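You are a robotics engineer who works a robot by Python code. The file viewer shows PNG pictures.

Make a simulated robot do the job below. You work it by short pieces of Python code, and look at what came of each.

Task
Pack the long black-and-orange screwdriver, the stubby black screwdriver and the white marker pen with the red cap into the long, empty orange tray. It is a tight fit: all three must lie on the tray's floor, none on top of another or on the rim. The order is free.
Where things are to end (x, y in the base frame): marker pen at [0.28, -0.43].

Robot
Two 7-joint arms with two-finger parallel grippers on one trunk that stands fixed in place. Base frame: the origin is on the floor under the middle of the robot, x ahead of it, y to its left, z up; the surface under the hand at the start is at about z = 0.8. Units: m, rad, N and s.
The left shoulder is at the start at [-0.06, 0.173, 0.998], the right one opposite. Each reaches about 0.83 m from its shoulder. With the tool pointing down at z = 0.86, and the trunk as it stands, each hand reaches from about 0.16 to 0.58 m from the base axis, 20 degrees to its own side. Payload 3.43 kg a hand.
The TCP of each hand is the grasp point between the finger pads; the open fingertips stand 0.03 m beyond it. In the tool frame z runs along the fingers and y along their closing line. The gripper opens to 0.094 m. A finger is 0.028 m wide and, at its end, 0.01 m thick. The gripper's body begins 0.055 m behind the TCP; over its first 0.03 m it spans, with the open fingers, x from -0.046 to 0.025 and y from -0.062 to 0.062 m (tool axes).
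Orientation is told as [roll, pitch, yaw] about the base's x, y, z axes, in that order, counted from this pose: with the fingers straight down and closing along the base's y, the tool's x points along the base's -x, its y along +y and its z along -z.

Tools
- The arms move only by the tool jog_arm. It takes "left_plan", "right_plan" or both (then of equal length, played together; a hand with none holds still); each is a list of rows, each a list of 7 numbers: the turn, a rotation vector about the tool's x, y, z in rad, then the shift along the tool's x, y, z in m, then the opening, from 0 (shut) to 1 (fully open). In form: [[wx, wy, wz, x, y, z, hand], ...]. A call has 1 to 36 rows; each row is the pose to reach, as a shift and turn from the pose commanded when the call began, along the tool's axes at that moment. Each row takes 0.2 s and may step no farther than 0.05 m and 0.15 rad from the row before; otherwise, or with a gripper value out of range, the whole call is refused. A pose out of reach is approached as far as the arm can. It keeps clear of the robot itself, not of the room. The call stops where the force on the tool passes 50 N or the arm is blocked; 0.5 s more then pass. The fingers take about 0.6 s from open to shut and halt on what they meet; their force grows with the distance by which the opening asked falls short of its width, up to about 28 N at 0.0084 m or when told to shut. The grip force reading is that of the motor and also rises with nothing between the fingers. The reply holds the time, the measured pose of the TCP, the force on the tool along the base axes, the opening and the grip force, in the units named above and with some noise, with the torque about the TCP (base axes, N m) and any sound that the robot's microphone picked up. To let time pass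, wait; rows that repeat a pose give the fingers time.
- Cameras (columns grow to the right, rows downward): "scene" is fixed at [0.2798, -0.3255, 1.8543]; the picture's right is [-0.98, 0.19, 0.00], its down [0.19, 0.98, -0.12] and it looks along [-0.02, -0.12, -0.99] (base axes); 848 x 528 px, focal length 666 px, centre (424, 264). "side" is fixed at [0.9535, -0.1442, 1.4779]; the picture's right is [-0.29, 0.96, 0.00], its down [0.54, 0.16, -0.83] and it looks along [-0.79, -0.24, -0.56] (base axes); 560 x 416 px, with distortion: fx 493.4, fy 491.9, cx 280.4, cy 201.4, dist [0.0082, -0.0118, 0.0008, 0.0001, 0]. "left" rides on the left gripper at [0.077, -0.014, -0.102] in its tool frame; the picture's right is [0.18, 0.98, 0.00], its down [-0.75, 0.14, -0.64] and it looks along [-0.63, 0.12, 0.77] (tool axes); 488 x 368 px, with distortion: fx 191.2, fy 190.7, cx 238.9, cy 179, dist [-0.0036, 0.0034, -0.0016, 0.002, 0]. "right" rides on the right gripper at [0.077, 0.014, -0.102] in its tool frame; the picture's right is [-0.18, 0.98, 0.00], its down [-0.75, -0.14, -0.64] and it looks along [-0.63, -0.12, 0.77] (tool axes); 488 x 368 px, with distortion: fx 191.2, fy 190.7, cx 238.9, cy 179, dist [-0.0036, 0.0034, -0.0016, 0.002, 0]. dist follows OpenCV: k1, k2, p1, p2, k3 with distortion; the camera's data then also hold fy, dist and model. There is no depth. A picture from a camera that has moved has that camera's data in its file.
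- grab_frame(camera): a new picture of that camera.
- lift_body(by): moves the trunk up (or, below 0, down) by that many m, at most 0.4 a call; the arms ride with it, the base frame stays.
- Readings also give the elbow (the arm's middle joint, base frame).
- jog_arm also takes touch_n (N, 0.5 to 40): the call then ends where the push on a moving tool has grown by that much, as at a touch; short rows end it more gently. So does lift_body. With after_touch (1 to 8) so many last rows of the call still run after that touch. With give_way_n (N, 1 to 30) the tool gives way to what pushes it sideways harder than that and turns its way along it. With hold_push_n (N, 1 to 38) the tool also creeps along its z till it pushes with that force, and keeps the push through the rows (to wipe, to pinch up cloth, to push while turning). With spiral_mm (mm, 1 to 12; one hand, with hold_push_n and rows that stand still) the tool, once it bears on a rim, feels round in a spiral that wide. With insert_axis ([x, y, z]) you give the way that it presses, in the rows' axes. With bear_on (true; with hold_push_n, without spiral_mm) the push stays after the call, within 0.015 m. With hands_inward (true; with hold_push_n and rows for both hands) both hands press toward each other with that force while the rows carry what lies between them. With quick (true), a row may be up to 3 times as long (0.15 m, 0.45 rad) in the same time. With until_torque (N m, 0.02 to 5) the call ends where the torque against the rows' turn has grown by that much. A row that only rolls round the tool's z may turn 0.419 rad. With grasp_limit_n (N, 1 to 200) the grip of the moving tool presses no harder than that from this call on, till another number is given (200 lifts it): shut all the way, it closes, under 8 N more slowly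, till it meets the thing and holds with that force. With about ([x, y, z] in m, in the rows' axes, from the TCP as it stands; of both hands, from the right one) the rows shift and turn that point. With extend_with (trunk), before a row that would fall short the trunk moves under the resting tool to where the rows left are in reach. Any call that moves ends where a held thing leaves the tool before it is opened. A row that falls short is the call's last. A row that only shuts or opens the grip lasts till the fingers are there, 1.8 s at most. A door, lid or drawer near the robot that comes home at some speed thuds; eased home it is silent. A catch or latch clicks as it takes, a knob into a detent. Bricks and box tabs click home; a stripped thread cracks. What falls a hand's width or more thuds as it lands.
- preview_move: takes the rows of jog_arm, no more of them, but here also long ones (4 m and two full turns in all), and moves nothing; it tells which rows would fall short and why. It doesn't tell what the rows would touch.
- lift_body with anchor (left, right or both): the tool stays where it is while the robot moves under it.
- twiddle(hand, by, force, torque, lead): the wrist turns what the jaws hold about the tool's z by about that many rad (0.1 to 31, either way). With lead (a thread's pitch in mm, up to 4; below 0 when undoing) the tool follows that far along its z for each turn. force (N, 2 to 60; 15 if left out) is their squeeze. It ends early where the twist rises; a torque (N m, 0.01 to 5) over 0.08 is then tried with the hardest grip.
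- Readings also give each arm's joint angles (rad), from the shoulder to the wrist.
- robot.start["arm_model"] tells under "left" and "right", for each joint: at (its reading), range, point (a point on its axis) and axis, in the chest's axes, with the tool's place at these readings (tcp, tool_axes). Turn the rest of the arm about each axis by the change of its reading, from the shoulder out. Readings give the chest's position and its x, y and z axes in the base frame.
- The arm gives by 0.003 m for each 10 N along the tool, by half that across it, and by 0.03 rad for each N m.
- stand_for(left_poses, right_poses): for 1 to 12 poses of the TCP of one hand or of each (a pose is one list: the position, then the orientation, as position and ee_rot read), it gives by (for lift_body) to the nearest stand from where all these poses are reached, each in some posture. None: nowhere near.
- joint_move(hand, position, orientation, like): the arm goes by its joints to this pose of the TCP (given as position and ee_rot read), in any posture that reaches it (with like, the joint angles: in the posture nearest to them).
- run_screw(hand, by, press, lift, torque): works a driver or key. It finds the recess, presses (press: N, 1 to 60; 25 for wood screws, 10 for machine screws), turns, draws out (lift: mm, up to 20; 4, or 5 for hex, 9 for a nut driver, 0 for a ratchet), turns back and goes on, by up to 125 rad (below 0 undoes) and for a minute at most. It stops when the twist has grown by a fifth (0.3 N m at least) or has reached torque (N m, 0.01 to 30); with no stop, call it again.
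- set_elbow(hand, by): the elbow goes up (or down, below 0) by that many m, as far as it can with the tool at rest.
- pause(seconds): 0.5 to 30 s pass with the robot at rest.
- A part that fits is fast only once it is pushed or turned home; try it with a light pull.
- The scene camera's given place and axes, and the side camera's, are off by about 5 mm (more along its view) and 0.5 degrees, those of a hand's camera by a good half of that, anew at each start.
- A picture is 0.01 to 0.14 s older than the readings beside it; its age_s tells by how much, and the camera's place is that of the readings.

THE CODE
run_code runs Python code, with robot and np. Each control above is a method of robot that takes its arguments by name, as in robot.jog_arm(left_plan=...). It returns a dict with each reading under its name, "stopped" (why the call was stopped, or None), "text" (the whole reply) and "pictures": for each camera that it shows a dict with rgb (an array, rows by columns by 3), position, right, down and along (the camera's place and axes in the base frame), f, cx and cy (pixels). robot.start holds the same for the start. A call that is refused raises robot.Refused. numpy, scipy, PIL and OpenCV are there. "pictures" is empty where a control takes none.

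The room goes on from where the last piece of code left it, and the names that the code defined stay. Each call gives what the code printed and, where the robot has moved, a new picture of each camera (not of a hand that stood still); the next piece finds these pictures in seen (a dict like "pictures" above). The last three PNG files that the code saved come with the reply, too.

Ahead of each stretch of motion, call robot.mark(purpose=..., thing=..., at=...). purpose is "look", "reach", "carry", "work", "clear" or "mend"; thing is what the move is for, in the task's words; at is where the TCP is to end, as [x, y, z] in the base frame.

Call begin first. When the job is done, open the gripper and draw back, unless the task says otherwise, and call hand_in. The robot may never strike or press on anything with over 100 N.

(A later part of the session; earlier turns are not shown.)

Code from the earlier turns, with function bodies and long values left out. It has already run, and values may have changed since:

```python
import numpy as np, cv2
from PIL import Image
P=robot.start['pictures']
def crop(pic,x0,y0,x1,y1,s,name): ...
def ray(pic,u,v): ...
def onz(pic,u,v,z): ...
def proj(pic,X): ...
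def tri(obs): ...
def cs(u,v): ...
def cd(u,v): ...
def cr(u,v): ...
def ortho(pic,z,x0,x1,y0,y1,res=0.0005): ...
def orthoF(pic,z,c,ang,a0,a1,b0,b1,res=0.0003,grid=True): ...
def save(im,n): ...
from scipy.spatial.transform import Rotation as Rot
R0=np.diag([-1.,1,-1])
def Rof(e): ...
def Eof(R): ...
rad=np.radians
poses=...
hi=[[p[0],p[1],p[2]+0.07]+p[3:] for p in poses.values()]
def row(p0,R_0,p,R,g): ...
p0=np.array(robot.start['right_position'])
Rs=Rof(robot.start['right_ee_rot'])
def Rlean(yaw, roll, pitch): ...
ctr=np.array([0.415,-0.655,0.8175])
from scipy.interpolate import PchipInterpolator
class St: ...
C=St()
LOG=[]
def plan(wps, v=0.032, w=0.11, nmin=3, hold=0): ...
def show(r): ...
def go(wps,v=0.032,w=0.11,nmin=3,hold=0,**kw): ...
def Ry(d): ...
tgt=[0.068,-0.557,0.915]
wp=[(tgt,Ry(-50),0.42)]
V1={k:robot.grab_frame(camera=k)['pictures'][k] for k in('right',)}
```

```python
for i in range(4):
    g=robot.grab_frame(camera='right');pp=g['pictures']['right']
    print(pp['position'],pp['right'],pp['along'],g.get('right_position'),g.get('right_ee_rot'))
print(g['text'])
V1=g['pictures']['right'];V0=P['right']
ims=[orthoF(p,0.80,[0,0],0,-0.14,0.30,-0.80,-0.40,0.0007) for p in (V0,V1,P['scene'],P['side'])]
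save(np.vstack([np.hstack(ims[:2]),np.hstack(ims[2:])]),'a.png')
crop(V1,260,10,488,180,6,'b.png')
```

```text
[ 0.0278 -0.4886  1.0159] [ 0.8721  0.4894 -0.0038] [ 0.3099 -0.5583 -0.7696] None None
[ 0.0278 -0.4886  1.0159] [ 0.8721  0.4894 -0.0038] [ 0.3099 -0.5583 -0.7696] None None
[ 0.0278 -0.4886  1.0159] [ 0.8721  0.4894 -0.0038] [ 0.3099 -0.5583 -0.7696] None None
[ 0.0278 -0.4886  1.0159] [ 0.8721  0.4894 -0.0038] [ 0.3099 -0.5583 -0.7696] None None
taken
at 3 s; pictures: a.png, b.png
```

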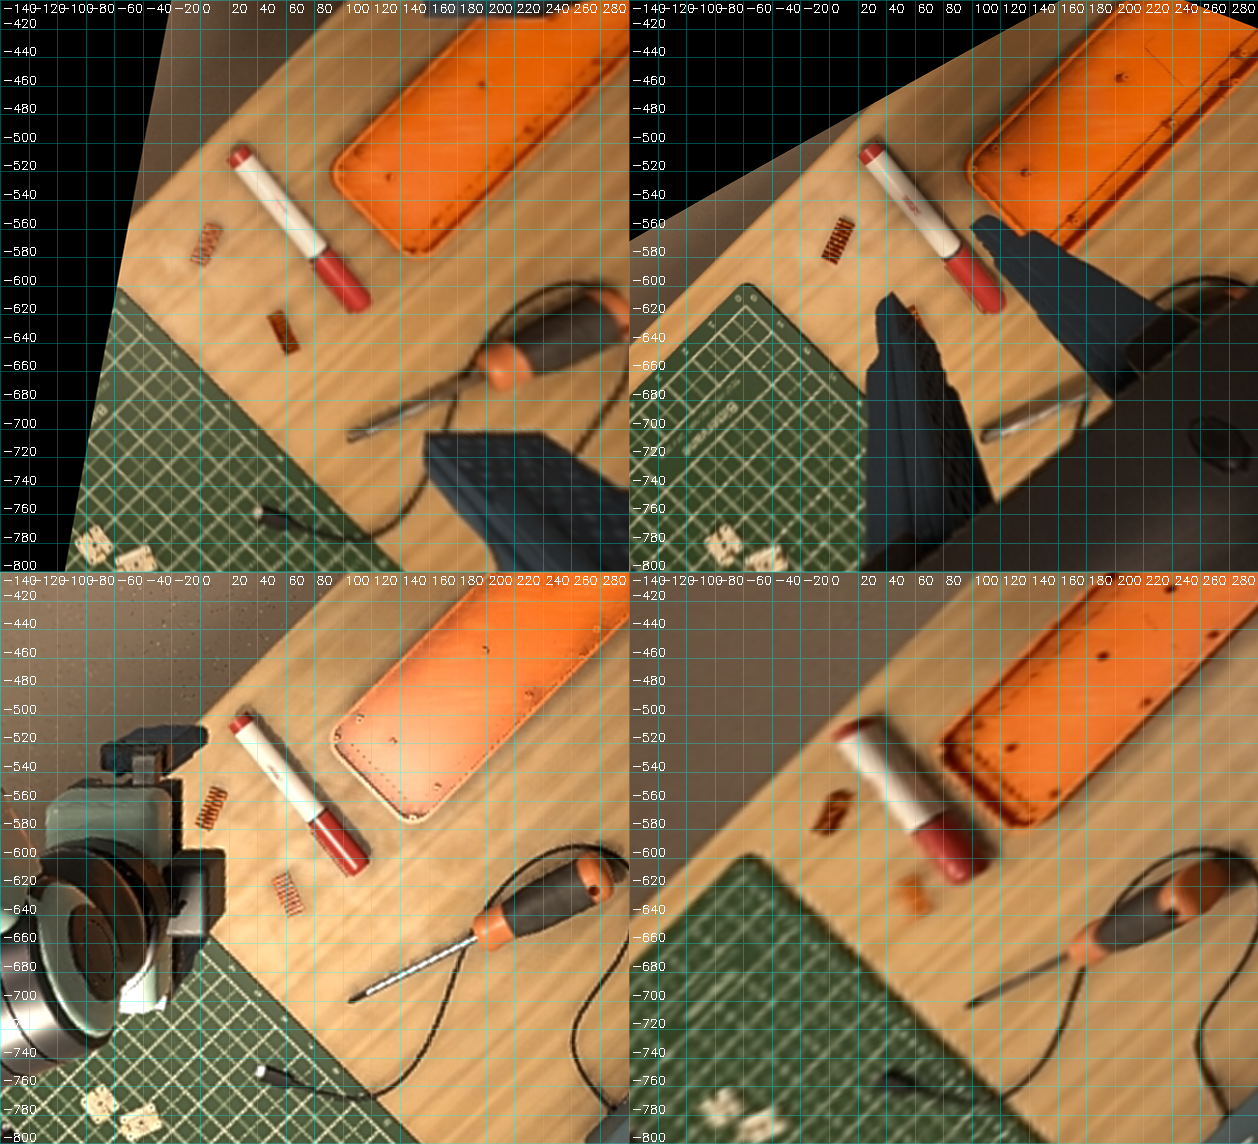

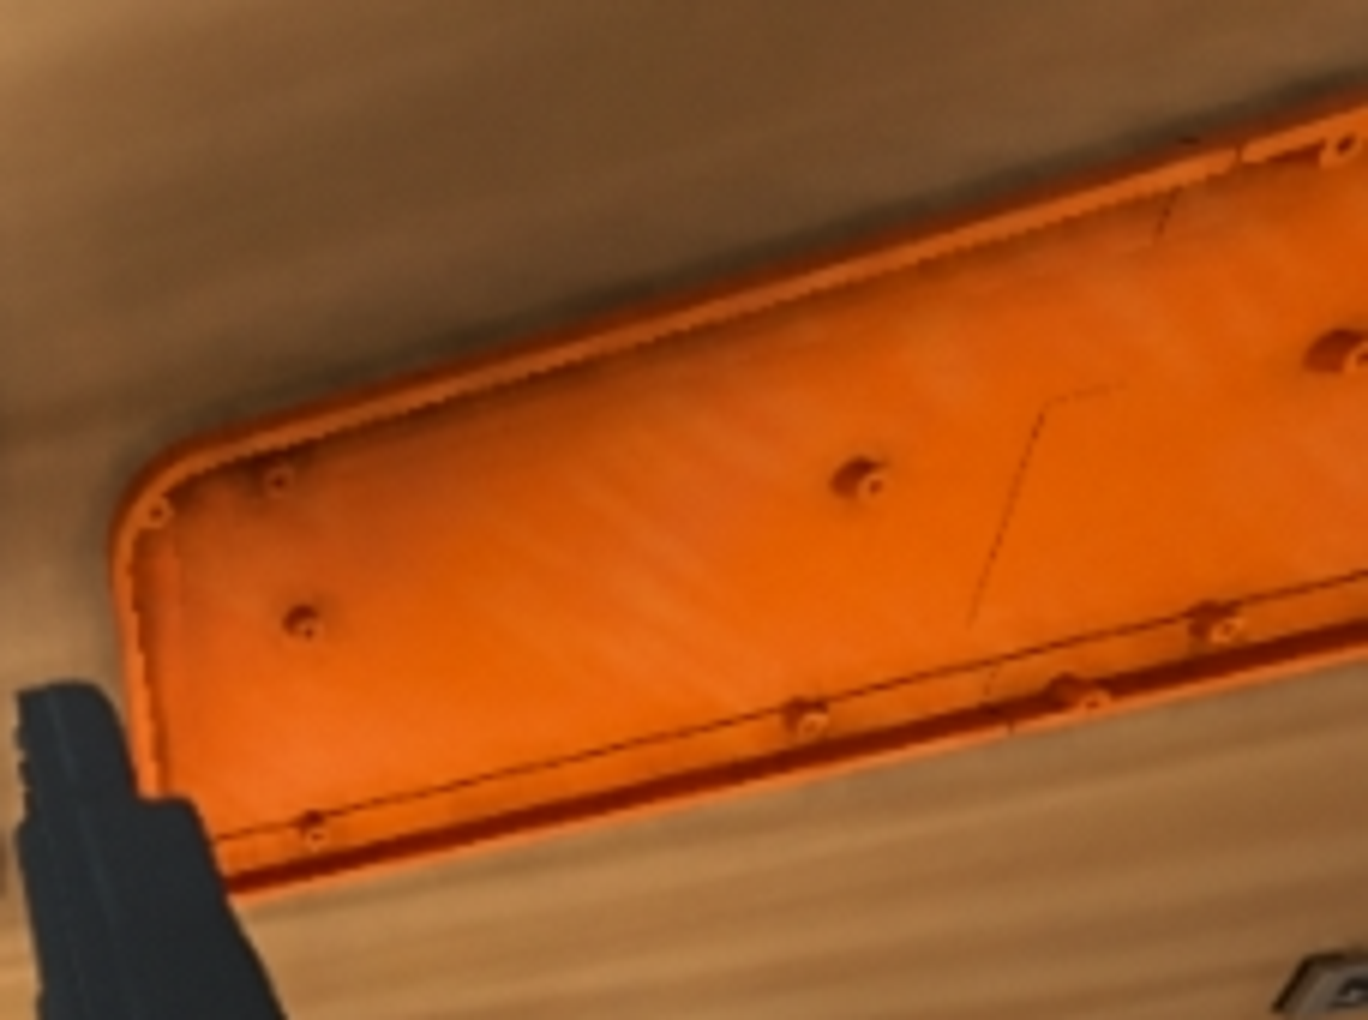

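```python
def tool_from_cam(pic):
    # nominal mount
    Rc=np.array([pic['right'],pic['down'],pic['along']]).T
    Rt=Rc@RM.T
    return np.array(pic['position'])-Rt@TM,Rt
TM=np.array([0.077,0.014,-0.102])
Rs=Rof(robot.start['right_ee_rot']);RM0=Rs.T@np.array([V0['right'],V0['down'],V0['along']]).T
RM1=Rof(LOG[0]['right_ee_rot']).T@np.array([V1['right'],V1['down'],V1['along']]).T
print(RM0.T,RM1.T)
U,_,Vt=np.linalg.svd(RM0+RM1);RM=U@Vt
for V in (V0,V1):
    p,R=tool_from_cam(V);print(p,np.degrees(Eof(R)))
def big(pic,u,v,h=14,s=14):
    u=int(u);v=int(v);im=np.pad(pic['rgb'],((40,40),(40,40),(0,0)))[v-h+40:v+h+40,u-h+40:u+h+40]
    im=cv2.resize(im,None,fx=s,fy=s,interpolation=cv2.INTER_CUBIC)
    for k in range(-h,h):
        if (u+k)%5==0:x=int((k+h+.5)*s);cv2.line(im,(x,0),(x,8),(0,255,255),1);cv2.putText(im,str(u+k),(x-12,20),0,0.4,(0,255,255),1)
        if (v+k)%5==0:y=int((k+h+.5)*s);cv2.line(im,(0,y),(8,y),(0,255,255),1);cv2.putText(im,str(v+k),(10,y+4),0,0.4,(0,255,255),1)
    return im
save(np.vstack([np.hstack([big(V0,167,146),big(V0,308,121)]),np.hstack([big(V1,203,140),big(V1,267,128)])]),'a.png')
```

```text
[[-0.1836  0.983   0.0006]
 [-0.7555 -0.1407 -0.6398]
 [-0.6289 -0.1179  0.7685]] [[-0.1854  0.9827  0.0005]
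 [-0.7554 -0.1421 -0.6396]
 [-0.6285 -0.119   0.7687]]
[ 0.0575 -0.5258  1.0794] [ 0.054  -0.1223 -0.0072]
[ 0.0661 -0.5567  0.9138] [ -0.1688   0.1221 -50.0694]
at 3 s; pictures: a.png
```

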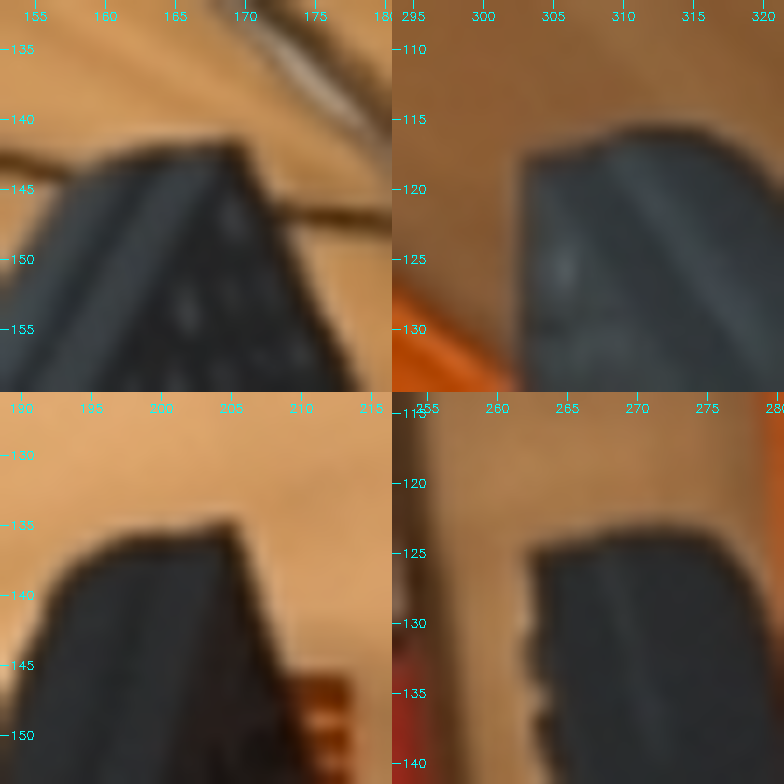

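```python
from scipy.optimize import least_squares
FT=[((170,141.5),-0.047),((302.5,117.5),0.047),((205.3,134.6),-0.01965),((262,124.6),0.01965)]
camT=dict(V0);camT.update(position=TM,right=RM[:,0],down=RM[:,1],along=RM[:,2])
for (u,v),y in FT:print(y,onz(camT,u,v,0.03))
def px(x0,y0,s):return lambda u,v:(x0+(u+.5)/s-.5,y0+(v+.5)/s-.5)
fS=px(340,70,4);fD=px(70,170,5);f0=px(130,20,5);f1=px(260,10,6);f1a=px(80,0,4)
VIEWS={'S':P['scene'],'D':P['side'],'0':V0,'1':V1}
OBS={
'B1':{'S':fS(601,557),'1':f1(308,626),'0':f0(589,487),'D':fD(780,270)},
'B2':{'S':fS(473,741),'1':f1(874,484),'0':f0(758,601),'D':fD(862,382)},
'B3':{'S':fS(382,881),'1':f1(1365,355),'D':fD(930,474)},
'B4':{'S':fS(254,1071),'D':fD(1034,611)},
'B5':{'S':fS(511,494),'1':f1(316,830),'D':fD(687,297)},
'B6':{'S':fS(384,681),'1':f1(814,720),'D':fD(765,411)},
'B7':{'S':fS(290,814),'1':f1(1225,627),'D':fD(830,506)},
'B8':{'S':fS(158,1003),'D':fD(929,652)},
'B9':{'S':fS(667,583),'1':f1(279,478)},
'C1':{'S':fS(699,546),'1':f1(156,512)},
'comb1':{'S':fS(727,268),'D':fD(633,156),'0':f0(266,344)},
'comb2':{'S':fS(886,386),'D':fD(789,113),'0':f0(385,133),'1':f1a(424,369)},
'tip':{'S':fS(587,116),'D':fD(454,173),'0':f0(135,496),'1':f1a(546,809)},
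}
def corr(pic,d,hand):
    q=dict(pic);Rc=np.array([pic['right'],pic['down'],pic['along']]).T
    q['position']=np.array(pic['position'])+Rc@d[:3]
    R=Rc@Rot.from_rotvec(d[3:6]).as_matrix();q['right'],q['down'],q['along']=R.T
    return q
CAL={'S':np.zeros(6),'D':np.zeros(6),'H':np.zeros(6)}
def cc(pic,k):return corr(pic,CAL[k],k=='H')
def kind(k):return k if k in 'SD' else 'H'
# automatic matches of flat patches
def match(ka,kb,X,z,h=0.022,sr=0.007,res=0.0005):
    A=orthoF(cc(VIEWS[ka],kind(ka)),z,X,0,-h,h,-h,h,res,False);B=orthoF(cc(VIEWS[kb],kind(kb)),z,X,0,-h-sr,h+sr,-h-sr,h+sr,res,False)
    def f(I):
        g=cv2.cvtColor(I,cv2.COLOR_RGB2GRAY).astype(np.float32);g=np.log(g+10);return cv2.GaussianBlur(g,(0,0),2)-cv2.GaussianBlur(g,(0,0),12)
    m=cv2.matchTemplate(f(B),f(A),cv2.TM_CCOEFF_NORMED);_,s,_,l=cv2.minMaxLoc(m)
    d=np.array([l[0]*res-sr,-(l[1]*res-sr)])
    return s,d,tuple(proj(cc(VIEWS[kb],kind(kb)),[X[0]+d[0],X[1]+d[1],z])[0])
def BA(extra=None,verbose=True):
    names=list(OBS);hv=[k for k in VIEWS if kind(k)=='H']
    X0=[tri([(cc(VIEWS[k],kind(k)),*uv) for k,uv in OBS[n].items()])[0] for n in names]
    x0=np.r_[CAL['S'],CAL['D'],CAL['H'],0.012,np.zeros(6*len(hv)),np.ravel(X0)];n0=19+6*len(hv)
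    def res(x):
        c={'S':x[:6],'D':x[6:12],'H':x[12:18]};X=x[n0:].reshape(-1,3);r=[]
        cams={k:corr(v,c[kind(k)]+(x[19+6*hv.index(k):25+6*hv.index(k)] if k in hv else 0),0) for k,v in VIEWS.items()}
        for k in VIEWS:
            idx=[i for i,n in enumerate(names) if k in OBS[n]]
            if idx:r+=list((proj(cams[k],X[idx])-np.array([OBS[names[i]][k] for i in idx])).ravel()/0.4)
        r+=list(x[:6]/[.004,.004,.007,.007,.007,.007])+list(x[6:12]/[.004,.004,.007,.007,.007,.007])+list(x[12:18]/[.002,.002,.003,.004,.004,.004])
        r+=list(x[19:n0]/np.tile([.0003]*3+[.0005]*3,len(hv)))
        ct=corr(camT,c['H'],0)
        for uv,y in FT:r+=list((proj(ct,[x[18],y,0.03])[0]-uv)/0.7)
        r.append((x[18]-0.012)/0.003)
        if extra:r+=extra(dict(zip(names,X)))
        return np.array(r)
    s=least_squares(res,x0,loss='soft_l1',x_scale=0.001);x=s.x
    CAL.update(S=x[:6],D=x[6:12],H=x[12:18]);PT=dict(zip(names,x[n0:].reshape(-1,3)))
    if verbose:
        print('cost',s.cost,len(s.fun),{k:(v*1000).round(1) for k,v in CAL.items()},x[18])
        for n in names:print(n,PT[n],{k:(proj(cc(VIEWS[k],kind(k)),PT[n])[0]-uv).round(1).tolist() for k,uv in OBS[n].items()})
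    return PT
def ex(X):
    zs=np.array([X['B%d'%i][2] for i in range(1,10)]);return list((zs-zs.mean())/0.0005)
PT=BA(ex)
for X,z in (([-0.075,-0.775],0.803),([-0.045,-0.79],0.803),([0.045,-0.755],0.805),([-0.03,-0.645],0.802),([-0.06,-0.615],0.802),([0.0,-0.675],0.802)):
    print(X,[(k,*[np.round(t,4) for t in match('0',k,X,z)[:2]]) for k in '1SD'])
```

```text
-0.047 [ 0.016  -0.0518  0.03  ]
0.047 [0.0165 0.0483 0.03  ]
-0.01965 [ 0.0165 -0.0232  0.03  ]
0.01965 [0.0165 0.0196 0.03  ]
cost 17.401447227409435 126 {'S': array([-0.3, -2.1,  6.5,  2.4, -2.8, -0.8]), 'D': array([-0.6,  2.2, -2.9, -2.9, -3.2,  1.2]), 'H': array([ 2. , -2.1,  8.9, -7.3, -2. , -1. ])} 0.014762070742909564
B1 [ 0.1377 -0.523   0.8026] {'S': [0.4, -0.3], '1': [0.2, -0.1], '0': [-0.1, 0.3], 'D': [-0.0, -0.1]}
B2 [ 0.2023 -0.4593  0.8028] {'S': [0.4, 0.0], '1': [0.0, -0.1], '0': [-0.1, 0.7], 'D': [-0.1, 0.0]}
B3 [ 0.2491 -0.4122  0.8029] {'S': [-0.3, -0.3], '1': [0.0, -0.3], 'D': [0.0, -0.1]}
B4 [ 0.3119 -0.3482  0.803 ] {'S': [-0.0, -0.1], 'D': [0.1, 0.0]}
B5 [ 0.1687 -0.5545  0.8028] {'S': [0.0, -0.0], '1': [-0.0, 0.1], 'D': [0.2, -0.0]}
B6 [ 0.2331 -0.49    0.8032] {'S': [-0.1, -0.3], '1': [-0.1, -0.2], 'D': [0.4, 0.4]}
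B7 [ 0.2795 -0.4439  0.8032] {'S': [-0.0, 0.3], '1': [-0.1, -0.1], 'D': [0.0, 0.1]}
B8 [ 0.3437 -0.3806  0.8029] {'S': [0.1, 0.3], 'D': [-0.5, 0.0]}
B9 [ 0.1152 -0.5067  0.8031] {'S': [-0.2, 0.4], '1': [-0.3, -0.1]}
C1 [ 0.0997 -0.5201  0.8067] {'S': [-0.1, -0.8], '1': [0.0, -0.3]}
comb1 [ 0.0637 -0.6315  0.796 ] {'S': [-0.2, 0.1], 'D': [-0.3, -0.2], '0': [0.1, -0.2]}
comb2 [ 0.0105 -0.5699  0.7982] {'S': [0.3, 0.5], 'D': [-0.0, 0.1], '0': [-0.2, 0.2], '1': [-0.1, 0.0]}
tip [ 0.1076 -0.7038  0.8001] {'S': [-0.2, 0.1], 'D': [0.0, -0.0], '0': [0.1, -0.1], '1': [-0.1, 0.1]}
[-0.075, -0.775] [('1', np.float64(0.3997), array([0.001 , 0.0015])), ('S', np.float64(0.3989), array([ 0.0015, -0.001 ])), ('D', np.float64(0.3419), array([0.007, 0.002]))]
[-0.045, -0.79] [('1', np.float64(0.8857), array([0.0005, 0.0015])), ('S', np.float64(0.95), array([ 0.0015, -0.001 ])), ('D', np.float64(0.7806), array([0.007, 0.002]))]
[0.045, -0.755] [('1', np.float64(0.2158), array([-0.007, -0.005])), ('S', np.float64(0.9254), array([ 0.0025, -0.001 ])), ('D', np.float64(0.4869), array([-0.006,  0.004]))]
[-0.03, -0.645] [('1', np.float64(0.9261), array([0.001 , 0.0015])), ('S', np.float64(0.1714), array([ 0.007 , -0.0005])), ('D', np.float64(0.747), array([0.007 , 0.0025]))]
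[-0.06, -0.615] [('1', np.float64(0.1611), array([ 0.006 , -0.0025])), ('S', np.float64(0.0909), array([-0.001, -0.007])), ('D', np.float64(0.0751), array([0.007 , 0.0025]))]
[0.0, -0.675] [('1', np.float64(0.9174), array([0.001, 0.002])), ('S', np.float64(0.2804), array([ 0.0025, -0.001 ])), ('D', np.float64(0.7348), array([0.007, 0.003]))]
at 3 s; pictures: none, as the robot has not moved
```

```python
for i,(X,z) in enumerate((([-0.045,-0.79],0.80),([0.045,-0.755],0.80),([-0.03,-0.645],0.80),([0.0,-0.675],0.80),([-0.03,-0.72],0.80),([0.06,-0.82],0.80),([0.05,-0.9],0.80),([-0.05,-0.88],0.80))):
    o={'0':tuple(proj(cc(V0,'H'),X+[z])[0])}
    for k in '1SD':
        s,d,uv=match('0',k,X,z,sr=0.006)
        print(i,k,round(s,2),d.round(4))
        if s>0.8 and np.abs(d).max()<0.0055:o[k]=uv
    if len(o)>1:OBS['m%d'%i]=o
def BA(extra=None,verbose=True):
    names=list(OBS);hv=[k for k in VIEWS if kind(k)=='H']
    X0=[tri([(cc(VIEWS[k],kind(k)),*uv) for k,uv in OBS[n].items()])[0] for n in names]
    x0=np.r_[CAL['S'],CAL['D'],CAL['H'],0.014,0.028,0.0005,np.zeros(6*len(hv)),np.ravel(X0)];n0=21+6*len(hv)
    def res(x):
        c={'S':x[:6],'D':x[6:12],'H':x[12:18]};X=x[n0:].reshape(-1,3);r=[]
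        cams={k:corr(v,c[kind(k)]+(x[21+6*hv.index(k):27+6*hv.index(k)] if k in hv else 0),0) for k,v in VIEWS.items()}
        for k in VIEWS:
            idx=[i for i,n in enumerate(names) if k in OBS[n]]
            if idx:r+=list((proj(cams[k],X[idx])-np.array([OBS[names[i]][k] for i in idx])).ravel()/0.4)
        r+=list(x[:6]/[.004,.004,.007,.007,.007,.007])+list(x[6:12]/[.004,.004,.007,.007,.007,.007])+list(x[12:18]/[.002,.002,.003,.004,.004,.004])
        r+=list(x[21:n0]/np.tile([.0003]*3+[.0005]*3,len(hv)))
        ct=corr(camT,c['H'],0)
        for uv,y in FT:r+=list((proj(ct,[x[18],y+np.sign(y)*x[20],x[19]])[0]-uv)/0.5)
        r+=[(x[18]-0.014)/0.003,(x[19]-0.028)/0.004,x[20]/0.001]
        if extra:r+=extra(dict(zip(names,X)))
        return np.array(r)
    s=least_squares(res,x0,x_scale=0.001);x=s.x
    CAL.update(S=x[:6],D=x[6:12],H=x[12:18]);PT=dict(zip(names,x[n0:].reshape(-1,3)))
    cov=np.sqrt(np.diag(np.linalg.inv(s.jac.T@s.jac)))
    if verbose:
        print('cost',s.cost,len(s.fun),{k:(v*1000).round(1) for k,v in CAL.items()},x[18:21],'sd',(cov[12:21]*1000).round(1),(cov[n0:n0+3]*1000).round(1))
        for n in names:print(n,PT[n],{k:(proj(cc(VIEWS[k],kind(k)),PT[n])[0]-uv).round(1).tolist() for k,uv in OBS[n].items()})
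    return PT
PT=BA(ex)
```

```text
0 1 0.89 [-0.0005 -0.0005]
0 S 0.95 [ 0.0005 -0.    ]
0 D 0.81 [0.004 0.002]
1 1 0.2 [ 0.006  -0.0005]
1 S 0.92 [0.0005 0.0005]
1 D 0.61 [0.003 0.001]
2 1 0.92 [0.0005 0.001 ]
2 S 0.17 [0.006  0.0005]
2 D 0.75 [0.005  0.0015]
3 1 0.92 [0.0005 0.001 ]
3 S 0.26 [ 0.0025 -0.0015]
3 D 0.74 [0.0045 0.002 ]
4 1 0.98 [0.     0.0005]
4 S 0.62 [ 0.001  -0.0005]
4 D 0.8 [0.0045 0.0015]
5 1 0.22 [-0.0005 -0.006 ]
5 S 0.94 [ 0.001 -0.   ]
5 D 0.83 [0.0045 0.0015]
6 1 0.09 [ 0.004 -0.006]
6 S 0.04 [0.006 0.006]
6 D 0.78 [0.005  0.0025]
7 1 0.19 [ 0.006 -0.006]
7 S 0.01 [0.006 0.006]
7 D 0.13 [0.006 0.006]
cost 19.236540094964063 158 {'S': array([-0.1, -2.1,  2.1,  3. , -2.1,  0.5]), 'D': array([-0.2,  0.9, -1.6,  1.1, -3.2,  2.5]), 'H': array([ 1.8,  1.1,  3.6, -8.3, -0.5,  0.7])} [0.0147 0.0253 0.0007] sd [0.5 1.4 1.7 2.4 2.5 2.3 1.  2.2 0.4] [0.8 0.8 2.5]
B1 [ 0.1371 -0.5222  0.8098] {'S': [0.4, -0.3], '1': [0.2, -0.1], '0': [-0.0, 0.4], 'D': [-0.0, -0.1]}
B2 [ 0.2016 -0.4587  0.8099] {'S': [0.4, 0.0], '1': [-0.1, -0.2], '0': [-0.1, 0.7], 'D': [-0.1, 0.0]}
B3 [ 0.2484 -0.4117  0.8101] {'S': [-0.3, -0.3], '1': [-0.1, -0.3], 'D': [0.0, -0.2]}
B4 [ 0.3111 -0.3481  0.8101] {'S': [-0.1, -0.1], 'D': [0.2, -0.0]}
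B5 [ 0.168  -0.5536  0.8101] {'S': [0.1, 0.0], '1': [-0.1, 0.1], 'D': [0.2, 0.0]}
B6 [ 0.2323 -0.4894  0.8104] {'S': [-0.1, -0.3], '1': [-0.2, -0.2], 'D': [0.4, 0.3]}
B7 [ 0.2788 -0.4435  0.8104] {'S': [-0.1, 0.3], '1': [-0.3, -0.1], 'D': [-0.0, 0.0]}
B8 [ 0.3428 -0.3803  0.8101] {'S': [0.1, 0.3], 'D': [-0.4, -0.1]}
B9 [ 0.1147 -0.506   0.8103] {'S': [-0.2, 0.3], '1': [-0.4, -0.1]}
C1 [ 0.0994 -0.5192  0.8136] {'S': [-0.2, -0.7], '1': [0.0, -0.5]}
comb1 [ 0.0632 -0.6301  0.8037] {'S': [-0.1, 0.1], 'D': [-0.3, -0.2], '0': [0.1, -0.1]}
comb2 [ 0.0104 -0.5688  0.8057] {'S': [0.2, 0.5], 'D': [0.0, 0.2], '0': [-0.0, 0.5], '1': [-0.4, 0.0]}
tip [ 0.1069 -0.7022  0.8076] {'S': [-0.1, 0.2], 'D': [0.0, 0.1], '0': [0.1, 0.0], '1': [-0.4, 0.2]}
m0 [-0.0453 -0.7886  0.8064] {'0': [0.0, 0.1], '1': [0.1, -0.1], 'S': [0.0, 0.1], 'D': [-0.0, -0.2]}
m1 [ 0.0446 -0.7533  0.8068] {'0': [0.2, 0.1], 'S': [0.0, -0.1]}
m2 [-0.0303 -0.6449  0.8037] {'0': [0.1, 0.1], '1': [-0.1, -0.0]}
m3 [-0.0001 -0.6751  0.8038] {'0': [0.1, 0.2], '1': [-0.1, -0.1]}
m4 [-0.0303 -0.7192  0.8055] {'0': [0.1, 0.1], '1': [-0.1, -0.0]}
m5 [ 0.0598 -0.8194  0.8052] {'0': [0.1, 0.1], 'S': [-0.0, -0.0], 'D': [-0.0, -0.0]}
at 3 s; pictures: none, as the robot has not moved
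```

```python
Bm=np.array([PT['B%d'%i] for i in range(1,9)])
d=(Bm[3]-Bm[0]+Bm[7]-Bm[4])[:2];ang=np.arctan2(d[1],d[0]);print(np.degrees(ang))
c=np.array([0.2285,-0.4385])
ims=[orthoF(cc(VIEWS[k],kind(k)),0.8165,c,ang,-0.18,0.18,-0.06,0.06) for k in 'SD01']
save(np.vstack(ims),'a.png')
ims=[orthoF(cc(VIEWS[k],kind(k)),0.811,[0.070,-0.556],rad(-50),-0.08,0.08,-0.03,0.05,0.0002) for k in 'S01']
save(np.vstack(ims),'b.png')
```

```text
44.87985513327182
at 3 s; pictures: a.png, b.png
```

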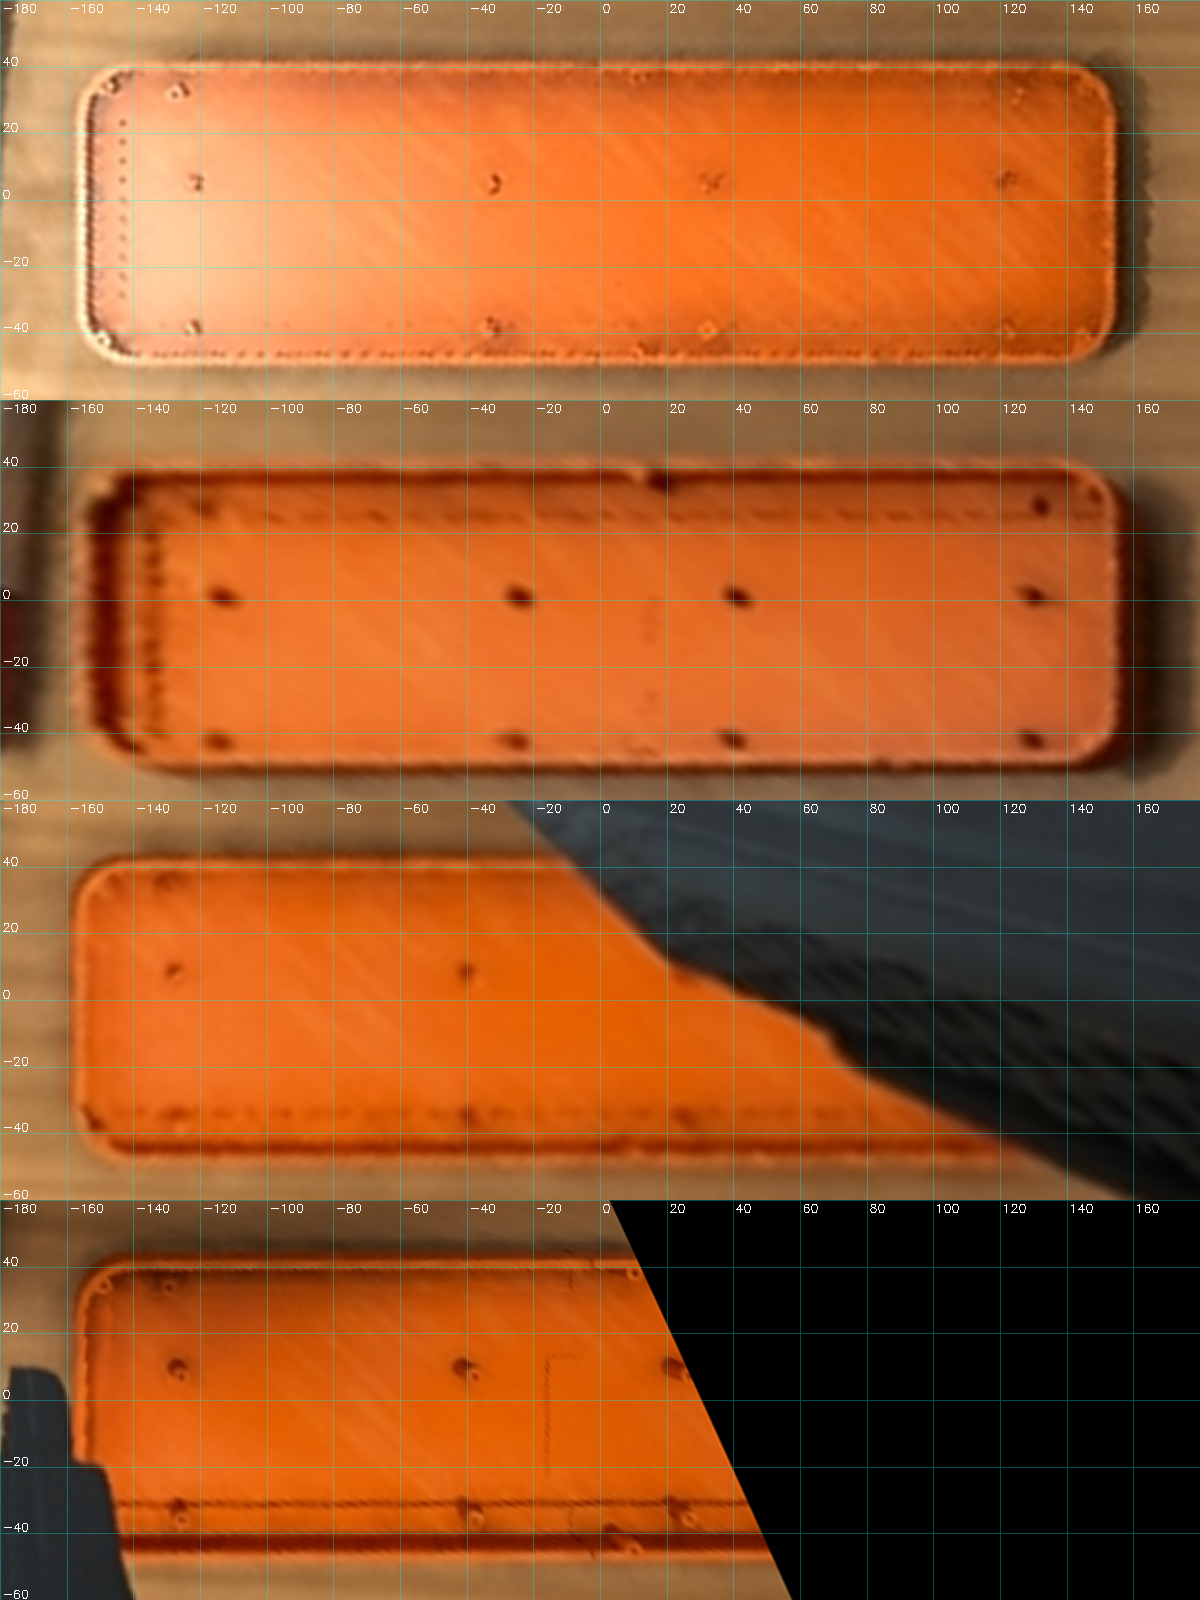

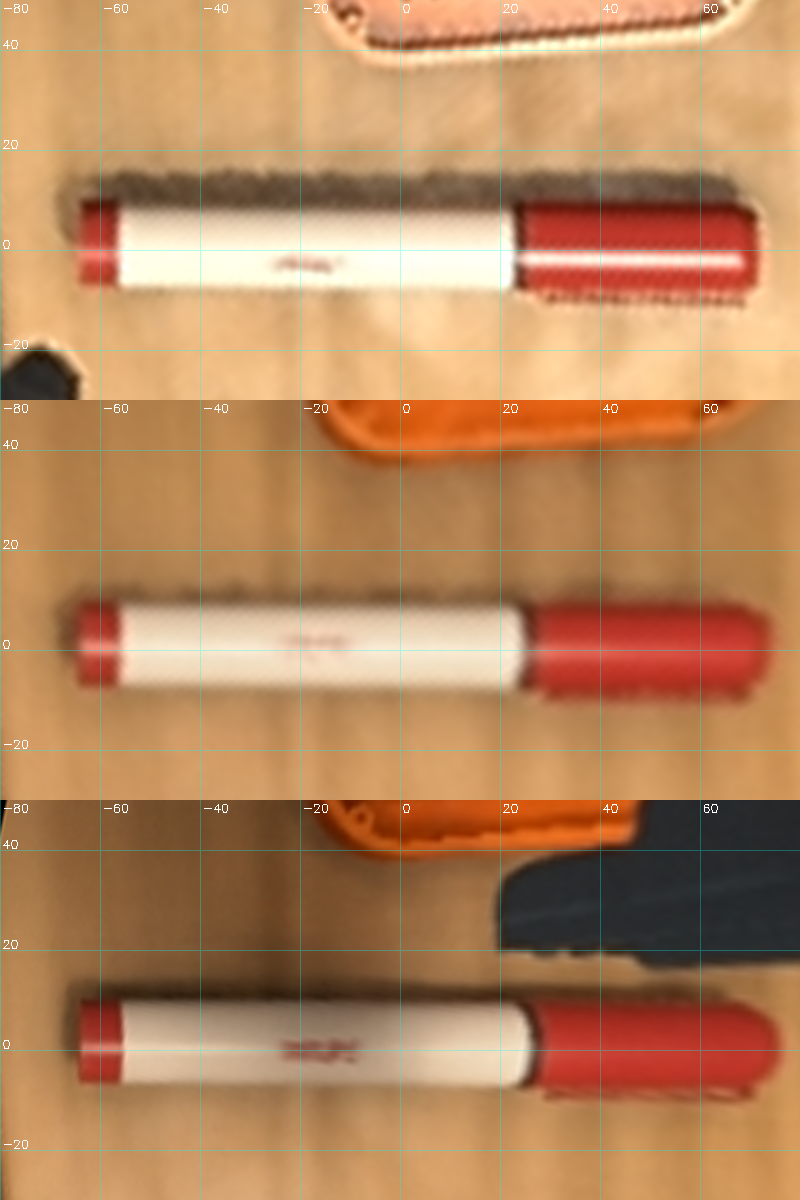

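```python
TC=np.array([0.2297,-0.4411]);TA=rad(44.88)
def T(a,b,z):return np.array([*(TC+a*np.array([np.cos(TA),np.sin(TA)])+b*np.array([-np.sin(TA),np.cos(TA)])),z])
def Tinv(p):
    d=np.array(p)[:2]-TC;return np.array([d@[np.cos(TA),np.sin(TA)],d@[-np.sin(TA),np.cos(TA)],p[2]])
C.p,C.R=tool_from_cam(V1)
def hand():
    V=robot.grab_frame(camera='right')['pictures']['right'];p,R=tool_from_cam(V);print('cam tcp',p,np.degrees(Eof(R)).round(2),'cmd',C.p);return V
tgt=[0.0767,-0.5621,0.8365]
robot.mark(purpose='reach',thing='white marker pen with the red cap',at=tgt)
r=go([([0.0760,-0.5617,0.870],Ry(-50),0.38),(tgt,Ry(-50),0.38)],v=0.018)
V2=hand();crop(V2,120,0,380,240,5,'a.png')
```

```text
stopped None | p [0.078, -0.5626, 0.8383] rot [  0.2  -0.2 -50. ] F [0.6, -0.4, 0.0] T [0.04, -0.01, -0.06] w 0.0359 gf 0.1 q [0.976, 0.176, -0.267, 1.92, 0.122, 0.675, -0.466] t 5.0
  > right joints allow a turn about the tool's z of: [4.189, -2.618]
cam tcp [ 0.0778 -0.5612  0.8382] [  0.25  -0.24 -50.03] cmd [ 0.0767 -0.5621  0.8365]
at 5 s; pictures: scene, right, side, a.png
```

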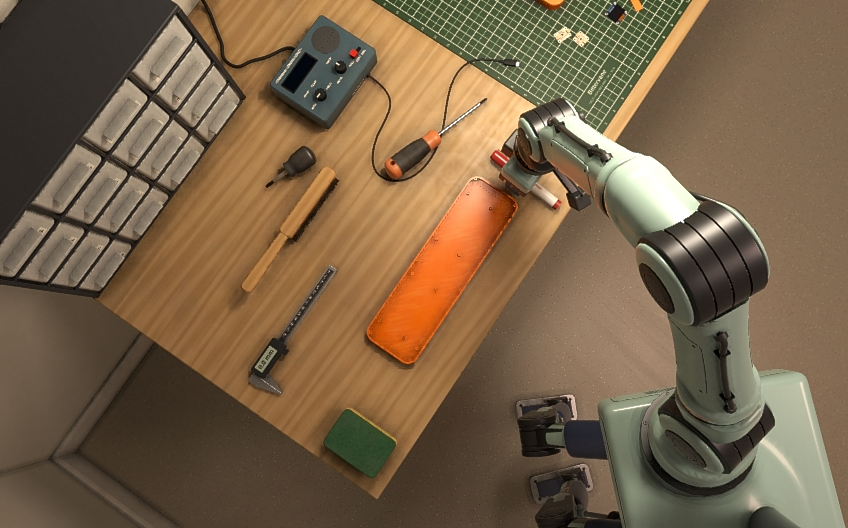

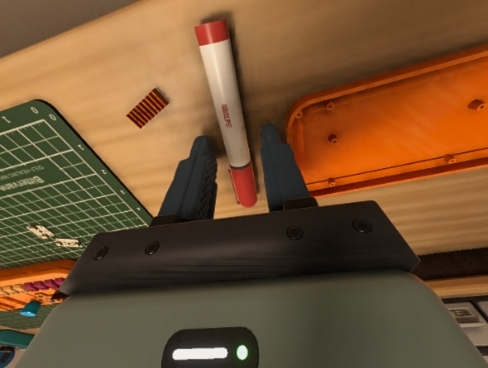

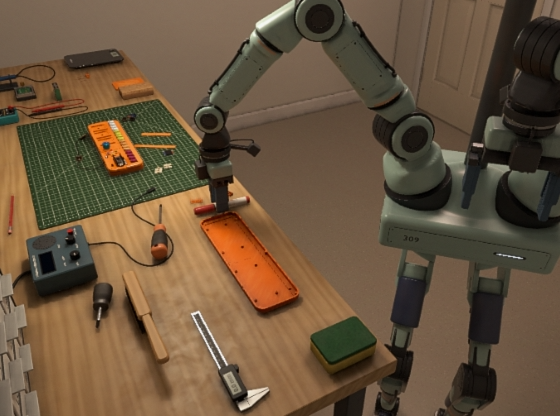

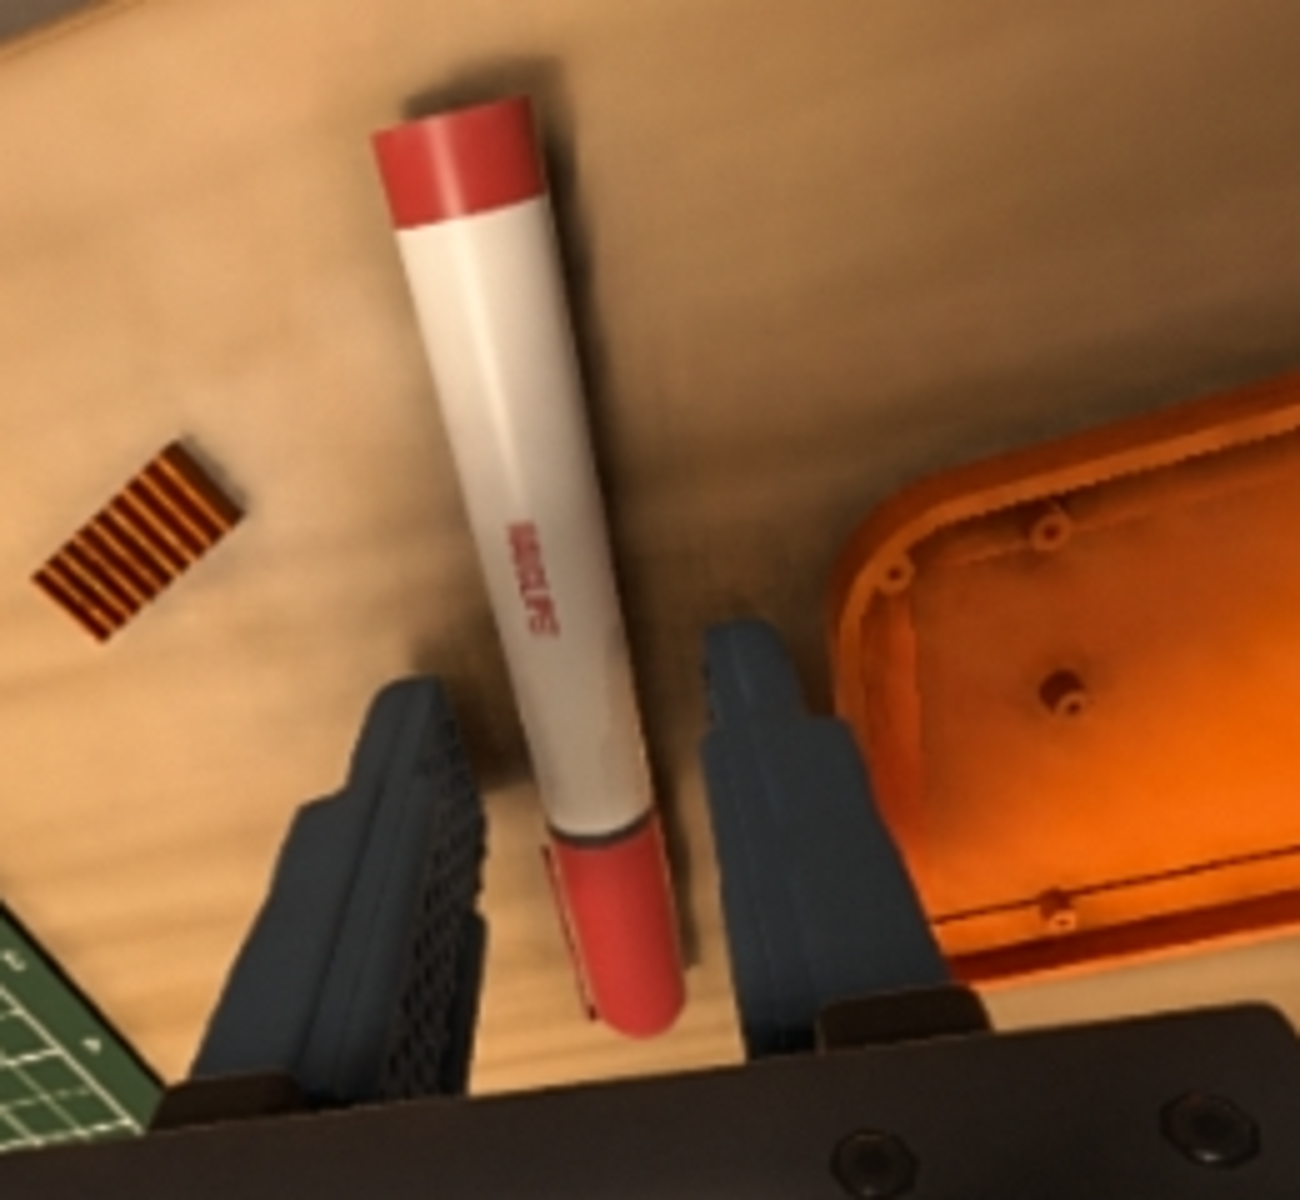

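```python
f2=px(120,0,5);VIEWS['2']=V2
OBS['B1']['2']=f2(1071,703);OBS['B5']['2']=f2(1063,915);OBS['B9']['2']=f2(1050,531);OBS['C1']['2']=f2(895,573);OBS['comb2']['2']=f2(136,541)
OBS['txt']={'1':f1a(637,383),'2':f2(531,580)}
for i,(X,z) in enumerate((([-0.03,-0.645],0.804),([-0.03,-0.70],0.804),([-0.06,-0.66],0.804),([-0.045,-0.79],0.806))):
    o={'1':tuple(proj(cc(V1,'H'),X+[z])[0])}
    for k in '02':
        s,d,uv=match('1',k,X,z,sr=0.005,h=0.016)
        print(i,k,round(s,2),d.round(4))
        if s>0.8 and np.abs(d).max()<0.0045:o[k]=uv
    if len(o)>1:OBS['n%d'%i]=o
PT=BA(ex)
ims=[orthoF(cc(VIEWS[k],kind(k)),0.811,[0.0778,-0.5612],rad(-50),-0.08,0.08,-0.03,0.05,0.0002) for k in '12']
save(np.vstack(ims),'b.png')
```

```text
0 0 0.93 [ 0. -0.]
0 2 0.89 [-0.001  -0.0005]
1 0 0.98 [0.     0.0005]
1 2 0.98 [-0.001  -0.0015]
2 0 0.25 [0.     0.0005]
2 2 0.97 [-0.0015 -0.0005]
3 0 0.88 [0.0005 0.001 ]
3 2 0.83 [-0.0015 -0.0025]
cost 30.656102897604875 200 {'S': array([ 0.4, -2.9,  6.9,  2.5, -1.7,  0.1]), 'D': array([-0.8, -1.5,  4.3,  0.3, -2.9,  1. ]), 'H': array([ 1.5,  1.5,  3.8, -8. ,  1.8,  1.4])} [0.0143 0.0253 0.0007] sd [0.5 1.4 1.7 2.  2.4 2.3 1.  2.2 0.4] [0.7 0.7 2.2]
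B1 [ 0.1369 -0.5219  0.8122] {'S': [0.4, -0.5], '1': [0.7, -0.0], '0': [-0.2, 0.6], 'D': [-0.1, -0.2], '2': [-0.7, -0.3]}
B2 [ 0.2009 -0.4586  0.8121] {'S': [0.4, -0.0], '1': [0.7, -0.4], '0': [-0.2, 0.7], 'D': [-0.0, -0.0]}
B3 [ 0.2475 -0.4119  0.8123] {'S': [-0.3, -0.3], '1': [0.9, -0.6], 'D': [0.0, -0.2]}
B4 [ 0.3097 -0.3486  0.8124] {'S': [-0.1, -0.1], 'D': [0.2, -0.0]}
B5 [ 0.1677 -0.5526  0.8124] {'S': [-0.0, 0.1], '1': [0.7, 0.1], 'D': [0.3, -0.1], '2': [-0.9, -0.1]}
B6 [ 0.2315 -0.4891  0.8126] {'S': [-0.1, -0.3], '1': [0.4, -0.3], 'D': [0.4, 0.3]}
B7 [ 0.2776 -0.4434  0.8127] {'S': [-0.1, 0.3], '1': [0.5, -0.3], 'D': [-0.0, -0.0]}
B8 [ 0.3412 -0.3806  0.8124] {'S': [0.1, 0.3], 'D': [-0.4, -0.1]}
B9 [ 0.1148 -0.5055  0.8127] {'S': [-0.3, 0.4], '1': [0.5, -0.2], '2': [-1.0, 0.1]}
C1 [ 0.0994 -0.5188  0.8164] {'S': [-0.1, -0.8], '1': [0.6, -0.4], '2': [-0.7, 0.1]}
comb1 [ 0.0634 -0.629   0.8054] {'S': [-0.1, 0.1], 'D': [-0.3, -0.2], '0': [0.1, -0.0]}
comb2 [ 0.0107 -0.568   0.8066] {'S': [0.2, 0.6], 'D': [0.1, 0.5], '0': [0.0, 0.4], '1': [-0.4, -0.6], '2': [-0.1, 0.7]}
tip [ 0.1069 -0.7006  0.8092] {'S': [-0.2, 0.2], 'D': [0.0, 0.1], '0': [0.1, 0.0], '1': [-0.3, 0.2]}
m0 [-0.0444 -0.7868  0.8075] {'0': [0.1, 0.1], '1': [-0.1, -0.1], 'S': [-0.0, 0.1], 'D': [-0.1, -0.1]}
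m1 [ 0.045  -0.7516  0.8082] {'0': [0.2, 0.1], 'S': [0.0, -0.1]}
m2 [-0.0296 -0.6441  0.8045] {'0': [0.1, 0.2], '1': [-0.2, -0.2]}
m3 [ 0.0005 -0.6741  0.8048] {'0': [0.1, 0.3], '1': [-0.1, -0.2]}
m4 [-0.0296 -0.7182  0.8062] {'0': [0.1, 0.2], '1': [-0.1, -0.1]}
m5 [ 0.0601 -0.8172  0.8066] {'0': [0.1, 0.1], 'S': [-0.0, -0.0], 'D': [-0.0, -0.0]}
txt [ 0.0581 -0.5405  0.8218] {'1': [-0.1, -0.5], '2': [-0.2, 0.3]}
n0 [-0.0292 -0.6435  0.806 ] {'1': [-0.3, -0.2], '0': [0.2, 0.1], '2': [0.3, 0.2]}
n1 [-0.029  -0.6976  0.8063] {'1': [-0.2, -0.1], '0': [0.1, 0.2], '2': [0.2, -0.0]}
n2 [-0.0586 -0.6575  0.8067] {'1': [-0.3, -0.5], '2': [0.4, 0.3]}
n3 [-0.0436 -0.7858  0.8087] {'1': [-0.2, -0.1], '0': [0.2, -0.0], '2': [0.3, 0.1]}
at 5 s; pictures: b.png
```

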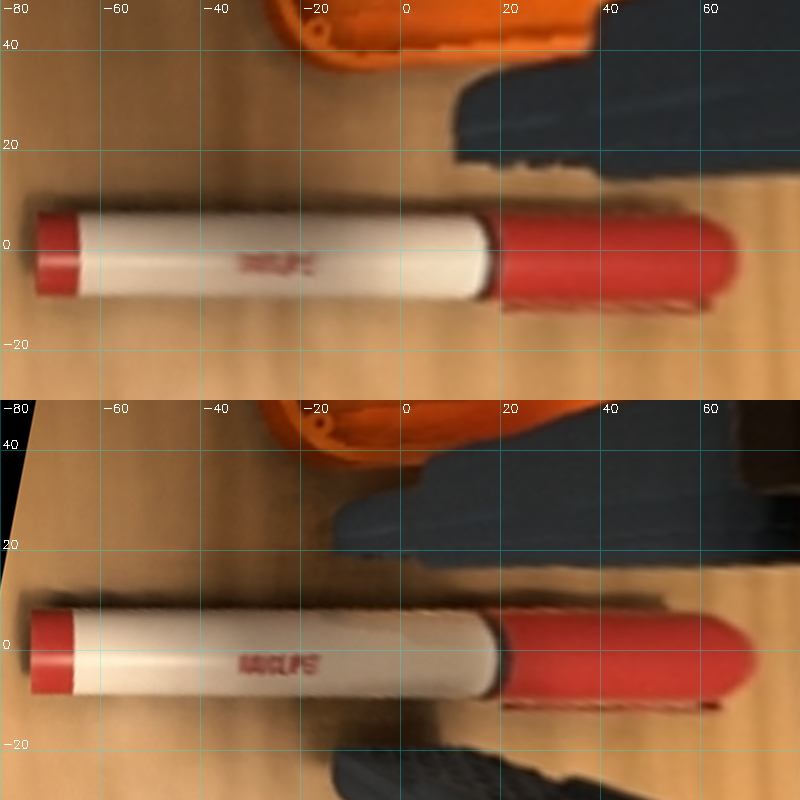

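```python
def avg(cam,n=6):
    ps=[robot.grab_frame(camera=cam)['pictures'][cam] for i in range(n)];q=dict(ps[-1]);q['rgb']=np.mean([p['rgb'] for p in ps],0).round().astype(np.uint8);return q
Dn=avg('side')
def overlay(pic,x0,y0,x1,y1,s,polys,gain=1.0):
    im=np.array(Image.fromarray(pic['rgb'][y0:y1,x0:x1]).resize(((x1-x0)*s,(y1-y0)*s),Image.BICUBIC))
    if gain!=1:im=(255*(im/255.)**(1/gain)).astype(np.uint8)
    for Pl in polys:
        uv=(proj(pic,np.array(Pl))-[x0,y0]+.5)*s-.5
        cv2.polylines(im,[uv.round().astype(np.int32)],True,(0,255,0),1)
    return im
p,R=tool_from_cam(V2)
pol=[[p+R@np.array([x,0.028,z]) for x,z in((-.014,0),(-.014,.03),(.014,.03),(.014,0))]]
save(np.hstack([overlay(cc(Dn,'D'),195,170,250,225,14,[],1.6),overlay(cc(Dn,'D'),195,170,250,225,14,pol,1.6)]),'a.png')
```

```text
at 5 s; pictures: a.png
```

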